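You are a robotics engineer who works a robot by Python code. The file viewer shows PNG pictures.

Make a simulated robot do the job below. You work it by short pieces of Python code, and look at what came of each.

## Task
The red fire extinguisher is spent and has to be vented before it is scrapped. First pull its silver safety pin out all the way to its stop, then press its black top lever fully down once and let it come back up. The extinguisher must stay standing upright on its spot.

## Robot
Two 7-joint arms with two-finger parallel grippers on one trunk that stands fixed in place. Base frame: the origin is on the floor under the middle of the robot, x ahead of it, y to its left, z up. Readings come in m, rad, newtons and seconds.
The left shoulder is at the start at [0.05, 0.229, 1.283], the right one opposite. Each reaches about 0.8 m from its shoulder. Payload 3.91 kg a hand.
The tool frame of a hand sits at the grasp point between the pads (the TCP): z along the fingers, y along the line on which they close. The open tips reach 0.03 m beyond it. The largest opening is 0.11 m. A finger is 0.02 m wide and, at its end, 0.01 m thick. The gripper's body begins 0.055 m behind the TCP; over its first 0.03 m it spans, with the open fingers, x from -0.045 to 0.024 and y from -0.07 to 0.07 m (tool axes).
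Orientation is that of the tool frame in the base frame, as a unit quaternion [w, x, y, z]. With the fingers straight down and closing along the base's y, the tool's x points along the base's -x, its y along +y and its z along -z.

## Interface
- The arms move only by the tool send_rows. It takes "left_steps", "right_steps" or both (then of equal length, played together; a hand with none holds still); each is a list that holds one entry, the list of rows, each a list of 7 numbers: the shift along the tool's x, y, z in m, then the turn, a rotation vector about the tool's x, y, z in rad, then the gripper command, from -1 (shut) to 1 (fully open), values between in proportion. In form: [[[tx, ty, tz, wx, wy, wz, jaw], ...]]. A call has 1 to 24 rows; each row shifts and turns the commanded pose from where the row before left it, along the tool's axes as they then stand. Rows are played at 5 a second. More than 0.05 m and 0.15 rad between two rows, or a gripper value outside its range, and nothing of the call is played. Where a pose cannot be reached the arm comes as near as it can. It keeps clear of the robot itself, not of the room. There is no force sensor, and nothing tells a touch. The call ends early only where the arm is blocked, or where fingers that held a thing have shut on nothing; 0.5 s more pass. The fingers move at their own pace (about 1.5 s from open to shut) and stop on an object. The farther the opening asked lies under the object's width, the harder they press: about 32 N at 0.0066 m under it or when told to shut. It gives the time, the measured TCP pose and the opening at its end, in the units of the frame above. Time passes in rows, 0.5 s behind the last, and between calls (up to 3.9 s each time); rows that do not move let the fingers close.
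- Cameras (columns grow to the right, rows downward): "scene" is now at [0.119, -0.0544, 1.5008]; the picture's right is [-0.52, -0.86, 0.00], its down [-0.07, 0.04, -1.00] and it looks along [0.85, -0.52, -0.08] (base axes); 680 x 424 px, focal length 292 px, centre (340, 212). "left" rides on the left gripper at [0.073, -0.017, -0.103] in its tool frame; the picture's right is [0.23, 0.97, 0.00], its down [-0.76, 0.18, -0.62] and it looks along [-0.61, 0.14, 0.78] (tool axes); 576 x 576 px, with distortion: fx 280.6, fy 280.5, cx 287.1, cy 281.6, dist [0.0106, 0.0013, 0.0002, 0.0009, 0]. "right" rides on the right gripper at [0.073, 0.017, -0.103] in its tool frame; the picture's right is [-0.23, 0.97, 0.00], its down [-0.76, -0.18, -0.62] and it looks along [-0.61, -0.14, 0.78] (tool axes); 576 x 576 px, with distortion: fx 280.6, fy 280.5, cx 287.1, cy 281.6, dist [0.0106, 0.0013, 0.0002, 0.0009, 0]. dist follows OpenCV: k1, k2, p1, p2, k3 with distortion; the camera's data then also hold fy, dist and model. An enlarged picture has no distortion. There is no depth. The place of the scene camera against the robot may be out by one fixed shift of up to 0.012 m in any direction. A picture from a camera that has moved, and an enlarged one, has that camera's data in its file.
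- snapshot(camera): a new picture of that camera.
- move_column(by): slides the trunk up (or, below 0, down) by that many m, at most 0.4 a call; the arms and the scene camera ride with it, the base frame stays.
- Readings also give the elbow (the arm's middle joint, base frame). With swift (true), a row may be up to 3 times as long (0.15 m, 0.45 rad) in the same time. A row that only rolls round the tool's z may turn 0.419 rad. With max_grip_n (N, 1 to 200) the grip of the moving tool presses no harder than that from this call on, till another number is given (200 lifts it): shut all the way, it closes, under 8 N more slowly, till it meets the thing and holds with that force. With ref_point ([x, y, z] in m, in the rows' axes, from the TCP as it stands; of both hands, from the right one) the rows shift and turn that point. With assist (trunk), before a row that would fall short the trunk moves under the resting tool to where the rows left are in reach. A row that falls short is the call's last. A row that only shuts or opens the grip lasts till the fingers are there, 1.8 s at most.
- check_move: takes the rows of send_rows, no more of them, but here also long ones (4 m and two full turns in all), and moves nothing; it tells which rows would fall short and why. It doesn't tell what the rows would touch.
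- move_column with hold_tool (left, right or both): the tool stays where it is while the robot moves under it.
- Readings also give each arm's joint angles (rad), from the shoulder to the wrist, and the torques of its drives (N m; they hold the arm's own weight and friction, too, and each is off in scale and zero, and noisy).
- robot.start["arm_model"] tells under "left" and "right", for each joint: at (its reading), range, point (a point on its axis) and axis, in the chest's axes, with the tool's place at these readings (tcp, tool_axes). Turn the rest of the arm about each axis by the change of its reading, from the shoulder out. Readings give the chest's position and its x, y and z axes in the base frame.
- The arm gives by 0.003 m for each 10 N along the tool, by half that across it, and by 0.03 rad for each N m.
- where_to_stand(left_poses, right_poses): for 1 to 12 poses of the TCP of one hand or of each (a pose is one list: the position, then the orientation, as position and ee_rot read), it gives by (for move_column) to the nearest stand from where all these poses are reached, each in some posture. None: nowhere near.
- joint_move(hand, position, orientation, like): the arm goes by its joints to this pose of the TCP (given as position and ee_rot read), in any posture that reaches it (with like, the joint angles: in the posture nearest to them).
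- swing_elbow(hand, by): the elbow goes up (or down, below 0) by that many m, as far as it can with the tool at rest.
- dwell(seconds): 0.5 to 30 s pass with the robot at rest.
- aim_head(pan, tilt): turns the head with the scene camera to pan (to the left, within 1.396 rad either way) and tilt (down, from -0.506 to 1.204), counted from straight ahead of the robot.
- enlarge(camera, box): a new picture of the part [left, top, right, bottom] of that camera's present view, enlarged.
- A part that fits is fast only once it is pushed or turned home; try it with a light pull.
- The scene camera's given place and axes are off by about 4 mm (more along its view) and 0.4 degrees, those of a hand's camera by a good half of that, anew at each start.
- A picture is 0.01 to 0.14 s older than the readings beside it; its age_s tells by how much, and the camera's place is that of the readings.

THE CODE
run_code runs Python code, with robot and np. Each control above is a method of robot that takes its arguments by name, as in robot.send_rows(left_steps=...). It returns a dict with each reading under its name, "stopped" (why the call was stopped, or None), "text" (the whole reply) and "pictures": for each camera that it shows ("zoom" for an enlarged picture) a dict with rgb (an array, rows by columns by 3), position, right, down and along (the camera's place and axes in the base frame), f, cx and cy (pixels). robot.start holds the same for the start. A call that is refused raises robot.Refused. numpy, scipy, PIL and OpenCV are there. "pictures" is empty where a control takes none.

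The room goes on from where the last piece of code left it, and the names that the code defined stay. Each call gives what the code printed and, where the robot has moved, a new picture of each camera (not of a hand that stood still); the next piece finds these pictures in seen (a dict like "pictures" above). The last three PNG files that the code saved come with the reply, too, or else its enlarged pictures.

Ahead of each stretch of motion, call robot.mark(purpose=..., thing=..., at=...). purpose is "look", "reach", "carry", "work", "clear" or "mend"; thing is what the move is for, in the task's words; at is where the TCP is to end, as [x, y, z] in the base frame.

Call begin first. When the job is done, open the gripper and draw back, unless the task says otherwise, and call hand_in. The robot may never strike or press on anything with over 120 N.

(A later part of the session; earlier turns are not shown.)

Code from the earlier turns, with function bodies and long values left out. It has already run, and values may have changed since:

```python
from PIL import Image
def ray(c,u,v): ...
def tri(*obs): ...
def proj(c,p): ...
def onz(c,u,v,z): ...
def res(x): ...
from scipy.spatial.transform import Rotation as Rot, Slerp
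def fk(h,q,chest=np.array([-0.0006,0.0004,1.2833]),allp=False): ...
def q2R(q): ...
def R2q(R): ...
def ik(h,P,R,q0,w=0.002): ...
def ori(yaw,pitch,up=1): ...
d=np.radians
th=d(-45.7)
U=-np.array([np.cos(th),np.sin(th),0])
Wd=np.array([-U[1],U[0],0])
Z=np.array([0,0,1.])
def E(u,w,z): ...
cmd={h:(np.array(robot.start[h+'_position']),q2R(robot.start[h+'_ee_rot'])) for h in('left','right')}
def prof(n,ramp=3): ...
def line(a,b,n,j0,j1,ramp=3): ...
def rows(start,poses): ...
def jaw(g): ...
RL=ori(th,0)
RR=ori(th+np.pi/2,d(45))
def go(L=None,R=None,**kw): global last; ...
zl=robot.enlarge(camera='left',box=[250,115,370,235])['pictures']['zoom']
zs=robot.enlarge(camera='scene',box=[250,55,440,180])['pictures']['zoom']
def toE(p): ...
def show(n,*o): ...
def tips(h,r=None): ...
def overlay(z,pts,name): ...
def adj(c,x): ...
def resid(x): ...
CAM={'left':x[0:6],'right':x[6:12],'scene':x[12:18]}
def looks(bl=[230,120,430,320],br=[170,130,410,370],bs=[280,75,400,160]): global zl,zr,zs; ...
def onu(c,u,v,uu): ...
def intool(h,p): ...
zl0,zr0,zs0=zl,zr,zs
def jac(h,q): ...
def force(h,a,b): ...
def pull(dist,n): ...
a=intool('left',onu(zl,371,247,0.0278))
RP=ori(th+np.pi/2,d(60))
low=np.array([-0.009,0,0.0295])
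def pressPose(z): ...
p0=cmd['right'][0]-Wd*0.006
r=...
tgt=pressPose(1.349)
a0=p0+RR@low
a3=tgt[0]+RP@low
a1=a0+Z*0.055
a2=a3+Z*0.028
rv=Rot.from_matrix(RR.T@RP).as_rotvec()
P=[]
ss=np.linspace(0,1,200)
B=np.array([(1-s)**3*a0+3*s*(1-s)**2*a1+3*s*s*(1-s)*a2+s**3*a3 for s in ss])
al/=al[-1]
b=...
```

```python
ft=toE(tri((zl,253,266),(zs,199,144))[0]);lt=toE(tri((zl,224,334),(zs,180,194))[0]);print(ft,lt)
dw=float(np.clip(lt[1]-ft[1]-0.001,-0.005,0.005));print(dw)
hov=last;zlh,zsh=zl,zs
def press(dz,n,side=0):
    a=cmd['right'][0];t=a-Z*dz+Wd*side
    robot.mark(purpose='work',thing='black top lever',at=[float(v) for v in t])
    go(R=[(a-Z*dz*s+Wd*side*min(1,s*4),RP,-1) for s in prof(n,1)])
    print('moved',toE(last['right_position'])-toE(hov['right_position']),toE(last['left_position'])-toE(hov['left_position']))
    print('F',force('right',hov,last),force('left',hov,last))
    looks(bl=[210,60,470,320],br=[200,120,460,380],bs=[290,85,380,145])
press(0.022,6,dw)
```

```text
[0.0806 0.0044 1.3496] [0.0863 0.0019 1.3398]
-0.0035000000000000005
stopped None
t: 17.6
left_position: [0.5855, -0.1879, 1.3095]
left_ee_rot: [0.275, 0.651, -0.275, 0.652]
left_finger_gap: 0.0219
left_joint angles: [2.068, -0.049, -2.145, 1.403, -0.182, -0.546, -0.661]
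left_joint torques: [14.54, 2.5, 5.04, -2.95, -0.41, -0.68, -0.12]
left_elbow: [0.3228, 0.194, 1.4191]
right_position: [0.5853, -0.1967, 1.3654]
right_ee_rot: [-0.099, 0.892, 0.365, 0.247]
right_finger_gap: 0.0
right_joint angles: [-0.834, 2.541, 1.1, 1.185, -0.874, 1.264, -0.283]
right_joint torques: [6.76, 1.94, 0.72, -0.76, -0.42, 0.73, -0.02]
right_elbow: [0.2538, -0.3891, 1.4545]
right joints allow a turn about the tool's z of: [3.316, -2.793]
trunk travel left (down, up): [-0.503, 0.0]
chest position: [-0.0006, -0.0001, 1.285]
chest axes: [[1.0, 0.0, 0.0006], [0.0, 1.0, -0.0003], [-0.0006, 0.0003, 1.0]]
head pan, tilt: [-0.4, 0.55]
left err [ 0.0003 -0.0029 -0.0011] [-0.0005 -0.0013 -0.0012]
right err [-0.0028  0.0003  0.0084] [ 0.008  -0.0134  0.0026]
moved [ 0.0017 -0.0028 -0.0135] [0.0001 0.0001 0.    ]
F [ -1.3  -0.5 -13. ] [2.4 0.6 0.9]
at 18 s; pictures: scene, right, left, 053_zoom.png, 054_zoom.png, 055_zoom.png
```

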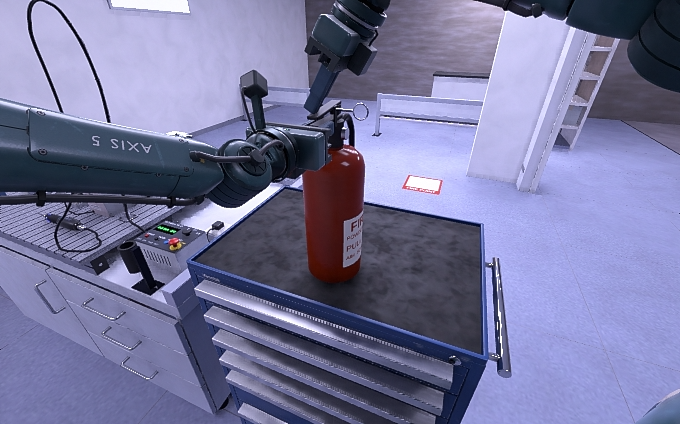

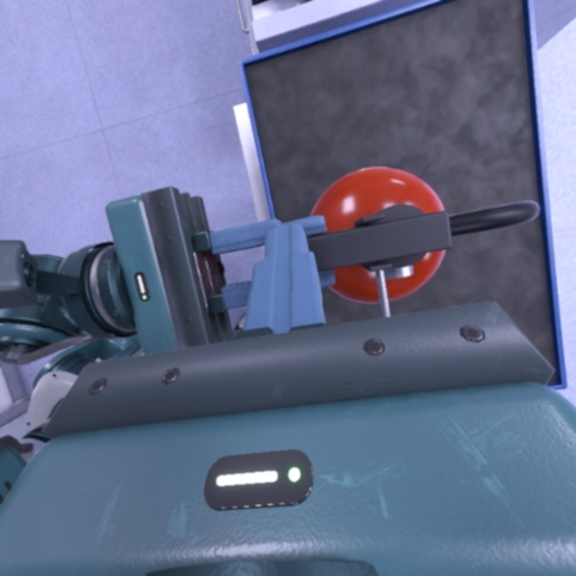

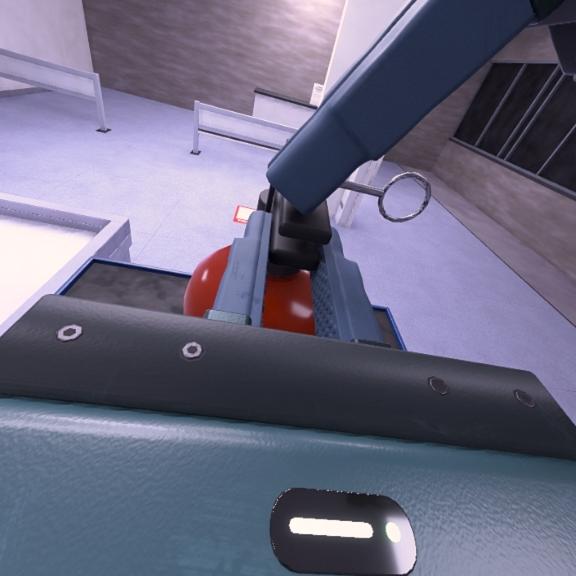

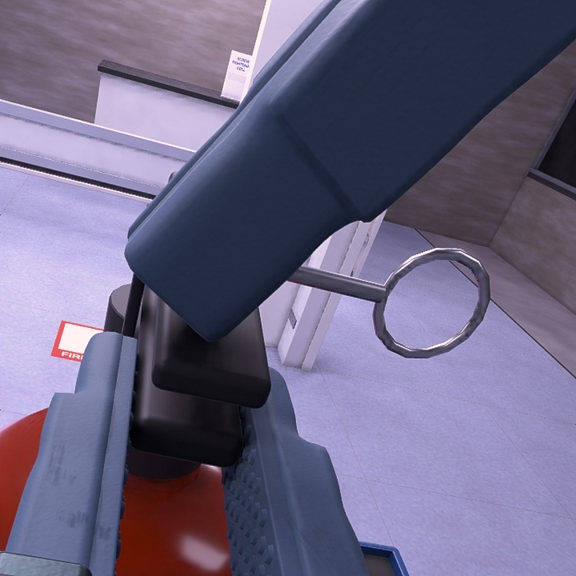

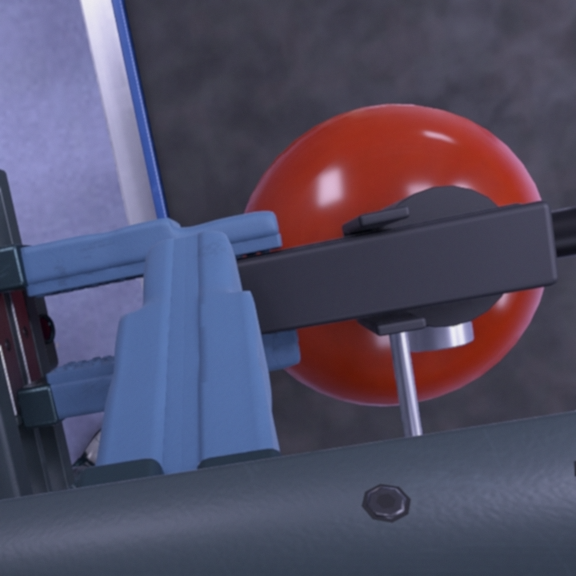

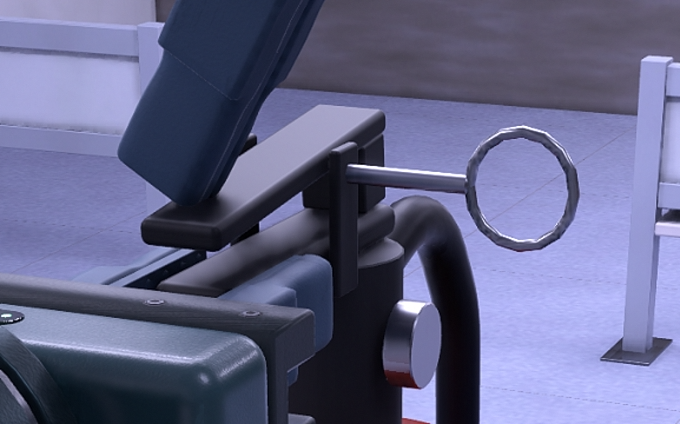

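```python
print(toE(tri((zl,210,384),(zs,181,235))[0]))
zl1,zs1=zl,zs
press(0.011,3,0.001)
```

```text
[0.0873 0.0021 1.3313]
stopped None
t: 18.4
left_position: [0.5853, -0.1879, 1.3095]
left_ee_rot: [0.275, 0.651, -0.275, 0.652]
left_finger_gap: 0.0219
left_joint angles: [2.066, -0.049, -2.145, 1.401, -0.182, -0.546, -0.661]
left_joint torques: [15.16, 2.59, 5.21, -2.83, -0.51, -0.88, -0.12]
left_elbow: [0.3288, 0.198, 1.42]
right_position: [0.584, -0.1954, 1.3601]
right_ee_rot: [-0.099, 0.891, 0.364, 0.252]
right_finger_gap: 0.0
right_joint angles: [-0.834, 2.527, 1.093, 1.213, -0.88, 1.236, -0.278]
right_joint torques: [2.33, 1.84, -2.48, 1.01, -0.79, 1.82, -0.03]
right_elbow: [0.2519, -0.393, 1.4552]
right joints allow a turn about the tool's z of: [3.316, -2.793]
trunk travel left (down, up): [-0.503, 0.0]
chest position: [-0.0013, 0.0012, 1.2825]
chest axes: [[1.0, 0.0, 0.0012], [0.0, 1.0, -0.0006], [-0.0012, 0.0006, 1.0]]
head pan, tilt: [-0.4, 0.55]
left err [ 0.0001 -0.0029 -0.0011] [-0.0005 -0.0013 -0.0012]
right err [-0.0034  0.0023  0.0141] [ 0.0123 -0.0227  0.0006]
moved [ 0.0035 -0.0028 -0.0188] [0.0002 0.0002 0.    ]
F [ -1.2   0.9 -21.6] [4.4 0.9 1.8]
at 18 s; pictures: scene, right, left, 058_zoom.png, 059_zoom.png, 060_zoom.png
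```

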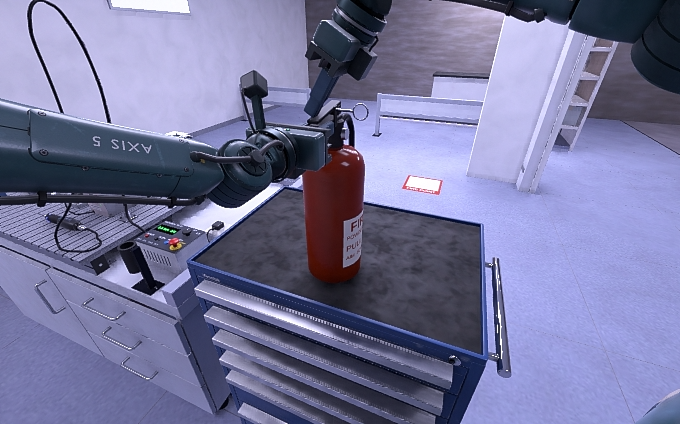

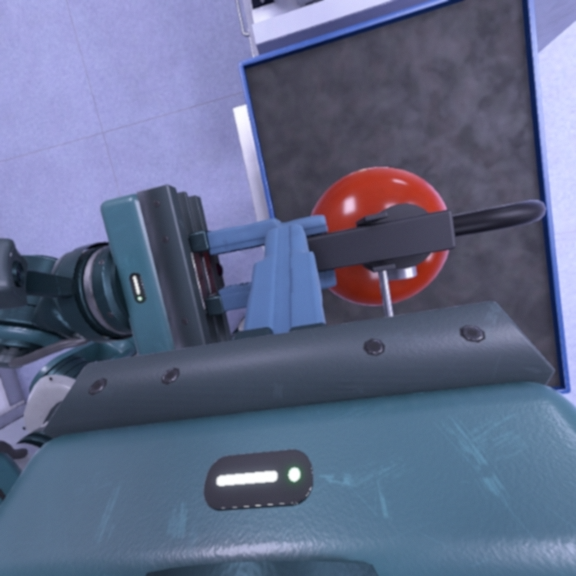

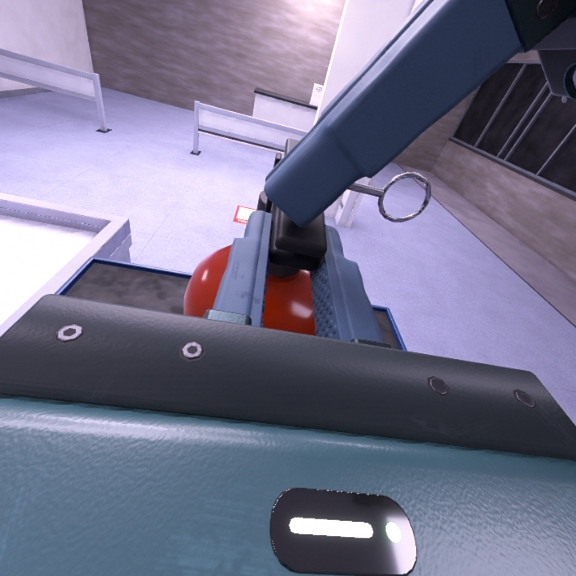

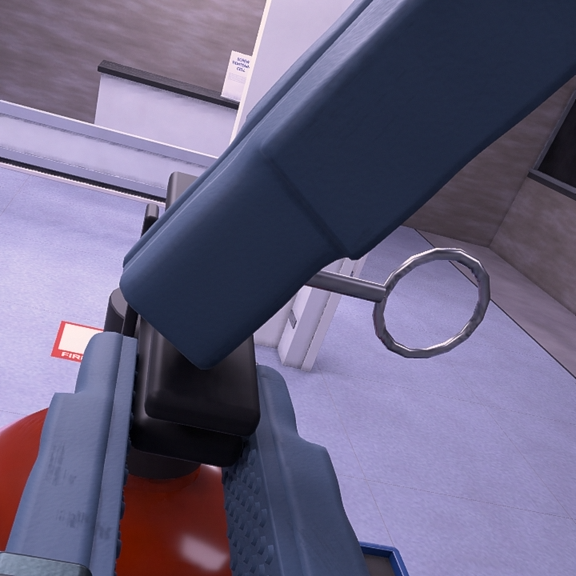

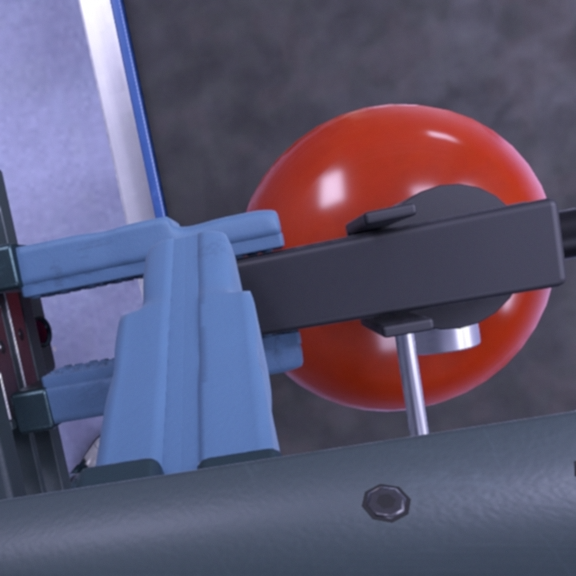

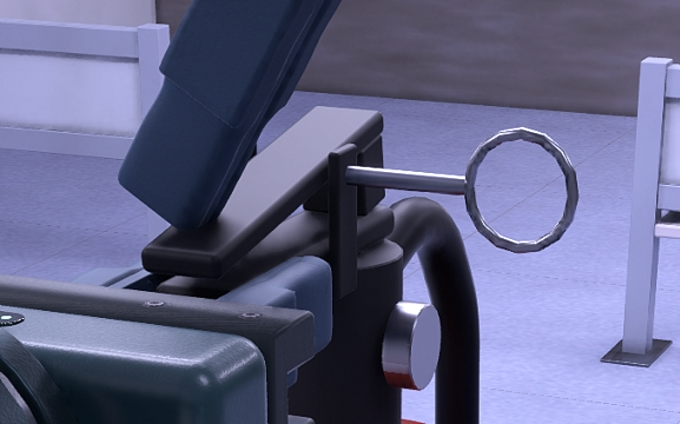

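```python
print(toE(tri((zl,201,412),(zs,181,262))[0]))
zl2_,zs2_=zl,zs
press(0.008,2,0.001)
```

```text
[0.0881 0.0021 1.3259]
stopped None
t: 19.1
left_position: [0.5825, -0.1877, 1.3099]
left_ee_rot: [0.275, 0.649, -0.275, 0.653]
left_finger_gap: 0.0219
left_joint angles: [2.065, -0.051, -2.145, 1.403, -0.185, -0.552, -0.661]
left_joint torques: [15.42, 3.19, 5.52, -2.97, -0.52, -1.04, -0.12]
left_elbow: [0.3263, 0.1998, 1.4204]
right_position: [0.5835, -0.196, 1.3601]
right_ee_rot: [-0.1, 0.888, 0.365, 0.261]
right_finger_gap: 0.0
right_joint angles: [-0.831, 2.512, 1.091, 1.239, -0.885, 1.211, -0.274]
right_joint torques: [-4.85, 2.05, -6.73, 3.88, -1.02, 3.26, 0.08]
right_elbow: [0.2499, -0.3978, 1.454]
right joints allow a turn about the tool's z of: [3.316, -2.793]
trunk travel left (down, up): [-0.503, 0.0]
chest position: [-0.0013, 0.0019, 1.2832]
chest axes: [[1.0, 0.0, 0.0023], [0.0, 1.0, -0.0011], [-0.0023, 0.0011, 1.0]]
head pan, tilt: [-0.4, 0.55]
left err [-0.0027 -0.0027 -0.0007] [-0.0022 -0.0052 -0.0018]
right err [-0.0032  0.0024  0.0221] [ 0.0207 -0.0397  0.0033]
moved [ 0.0034 -0.002  -0.0188] [0.0023 0.0021 0.0004]
F [ -0.7   1.3 -34.9] [5.9 0.6 2.6]
at 19 s; pictures: scene, left, 063_zoom.png, 064_zoom.png, 065_zoom.png
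```

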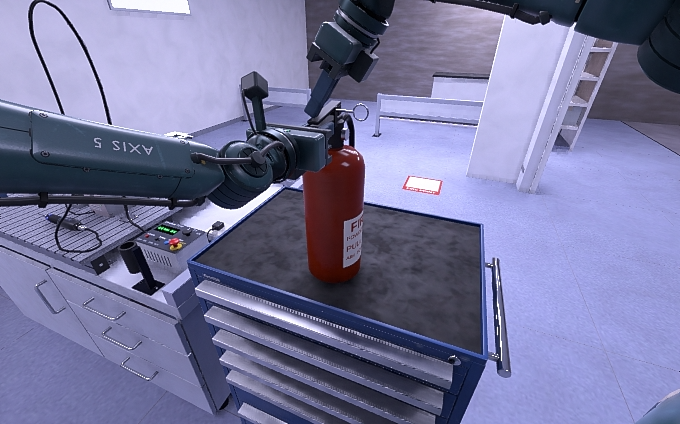

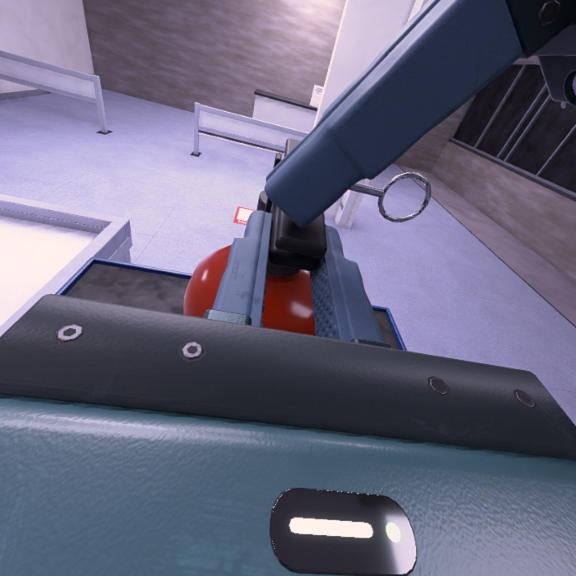

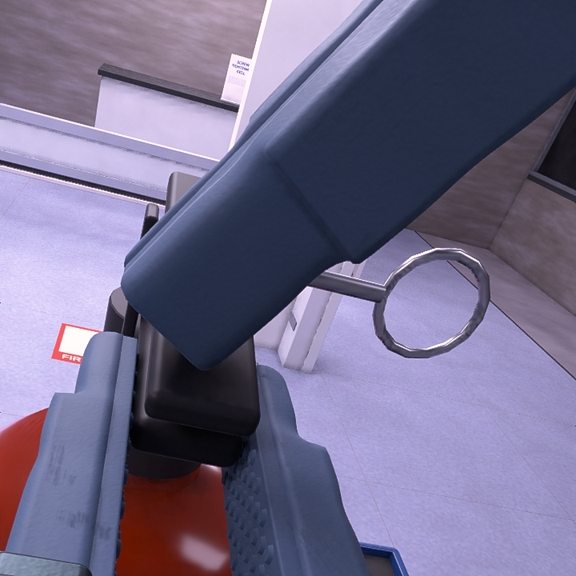

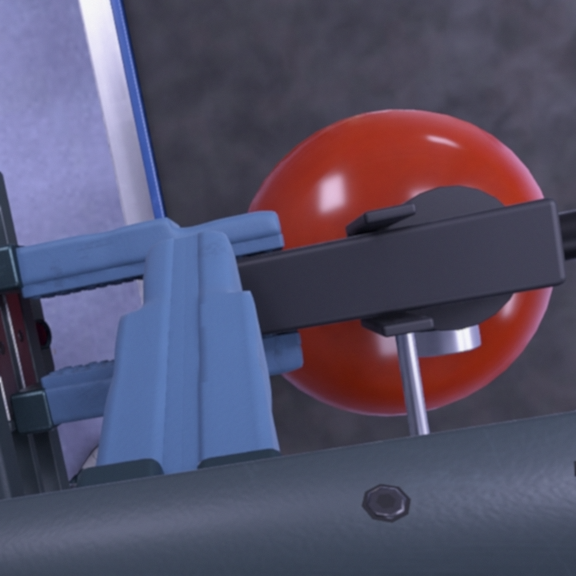

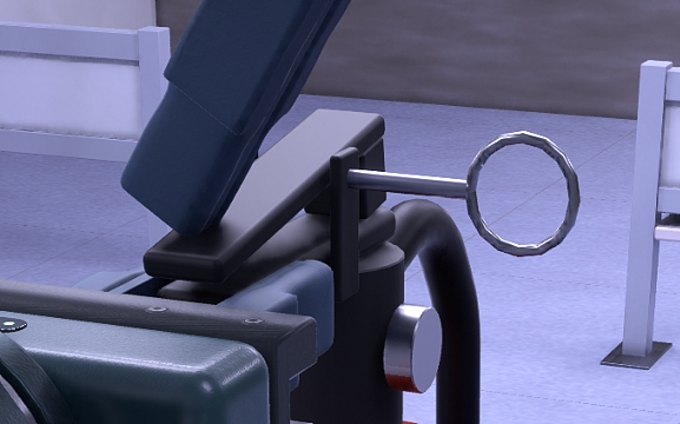

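```python
za=adj(robot.enlarge(camera='scene',box=[300,105,345,135])['pictures']['zoom'],CAM['scene'])
zb=adj(robot.enlarge(camera='left',box=[250,195,350,295])['pictures']['zoom'],CAM['left'])
for z,n in((za,'a.png'),(zb,'b.png')):
    Image.fromarray((255*(z['rgb']/255.)**0.55).astype(np.uint8)).save(n)
print('lever tip centre in left tool',intool('left',tri((zl,201,412),(zs,183,266))[0]))
```

```text
lever tip centre in left tool [ 0.0156 -0.0018 -0.0055]
at 19 s; pictures: a.png, b.png
```

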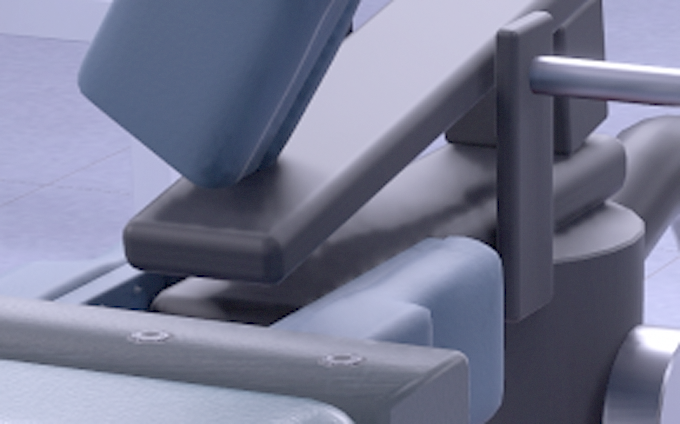

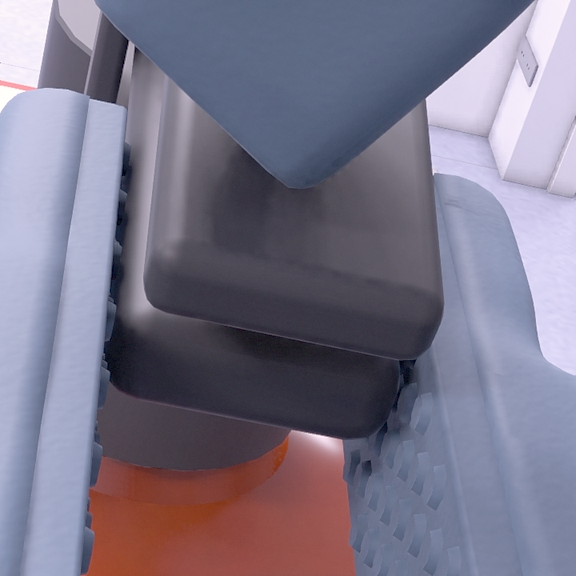

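```python
a=cmd['right'][0];b=cmd['left'][0]
ups=[0.006,0.015,0.025,0.035,0.047,0.061,0.076,0.090,0.103,0.114,0.123,0.130,0.135,0.137]
outs=[0,0,0,0,0,0.003,0.010,0.021,0.035,0.050,0.064,0.076,0.085,0.089]
jr=[-1]*6+[-0.75,-0.45,-0.15,0.15,0.45,0.75,1,1]
backs=[0]*7+[0.006,0.02,0.04,0.062,0.084,0.10,0.108]
jl=[-1]*4+[jaw(0.036),jaw(0.048),jaw(0.06),jaw(0.072),jaw(0.084),jaw(0.096),1,1,1,1]
R=[(a+Z*u+Wd*o,RP,j) for u,o,j in zip(ups,outs,jr)]
L=[(b+U*k,RL,j) for k,j in zip(backs,jl)]
c=robot.check_move(left_steps=rows(cmd['left'],L),right_steps=rows(cmd['right'],R));print(c['text'])
if 'every row is in reach' in c['text']:
    robot.mark(purpose='clear',thing='black top lever and fire extinguisher',at=[float(v) for v in R[-1][0]])
    go(L,R);looks(bl=[240,85,400,245],br=[220,60,440,280],bs=[295,92,375,152])
```

```text
every row is in reach
stopped None
t: 22.4
left_position: [0.5096, -0.1095, 1.3113]
left_ee_rot: [0.274, 0.651, -0.275, 0.652]
left_finger_gap: 0.1099
left_joint angles: [2.229, 0.199, -2.182, 1.908, -0.169, -0.759, -0.684]
left_joint torques: [12.03, 1.65, 4.69, -3.55, -0.41, -0.81, -0.09]
left_elbow: [0.3016, 0.2729, 1.4588]
right_position: [0.5217, -0.2623, 1.4741]
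right_ee_rot: [-0.099, 0.894, 0.363, 0.243]
right_finger_gap: 0.1096
right_joint angles: [-0.789, 2.44, 1.456, 1.058, -1.04, 1.689, -0.272]
right_joint torques: [12.47, 4.66, 4.1, -1.9, 0.21, -0.37, -0.09]
right_elbow: [0.2269, -0.4161, 1.4557]
left joints allow a turn about the tool's z of: [2.967, -5.411]
right joints allow a turn about the tool's z of: [3.316, -2.793]
trunk travel left (down, up): [-0.503, 0.0]
chest position: [0.0006, -0.0004, 1.283]
chest axes: [[1.0, 0.0, 0.0], [0.0, 1.0, 0.0001], [0.0, -0.0001, 1.0]]
head pan, tilt: [-0.4, 0.55]
left err [-0.0002 -0.0018  0.0007] [ 0.0008 -0.0019  0.0001]
right err [-0.0013 -0.0018 -0.0009] [ 0.0056 -0.0049 -0.0016]
at 22 s; pictures: scene, right, left, 071_zoom.png, 072_zoom.png, 073_zoom.png
```

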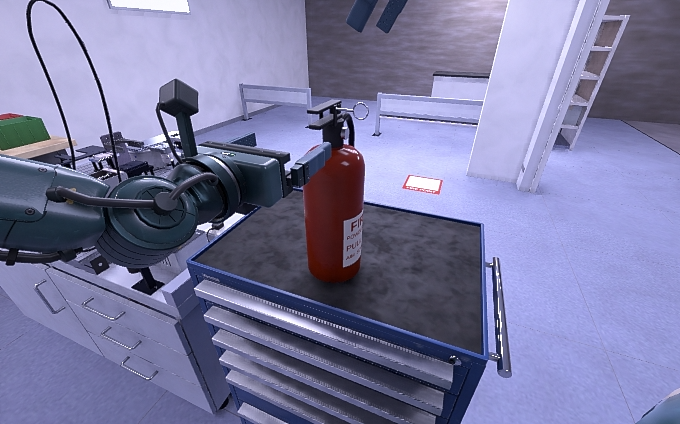

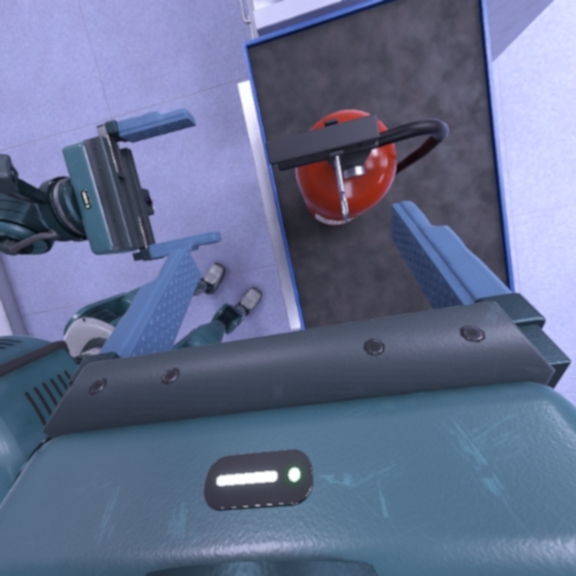

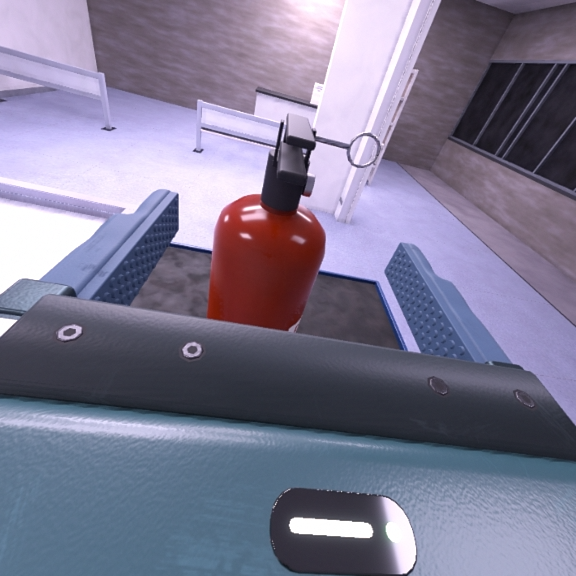

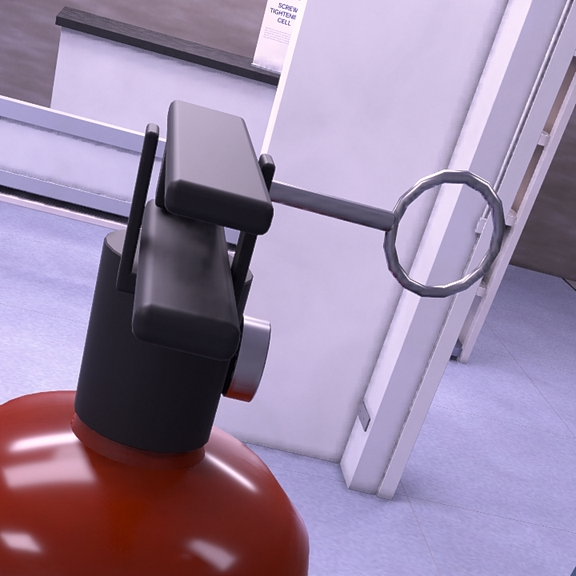

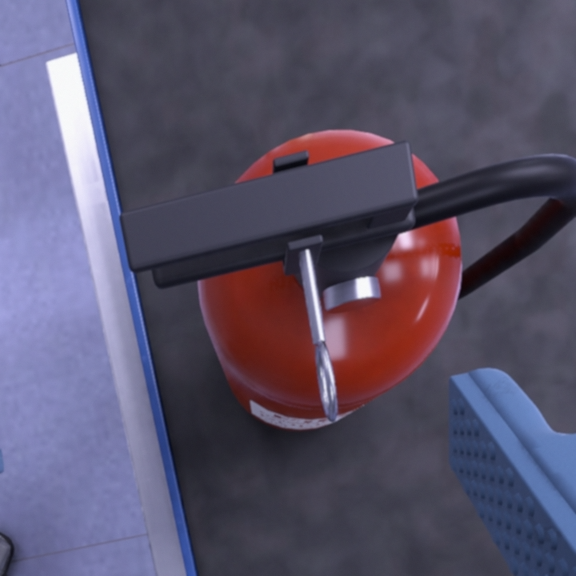

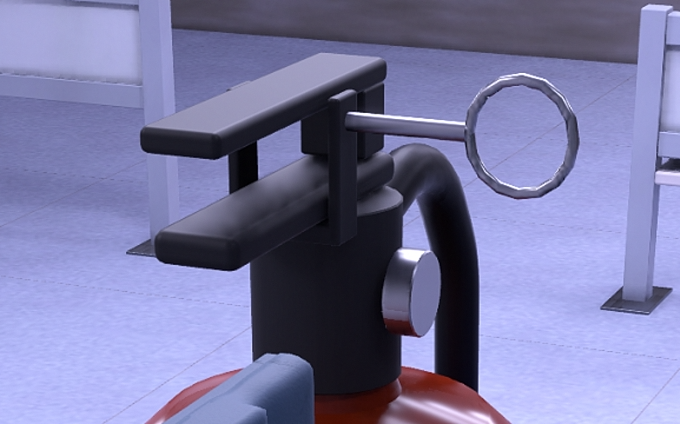

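Request:
hand_in()

```text
Handed in.
```

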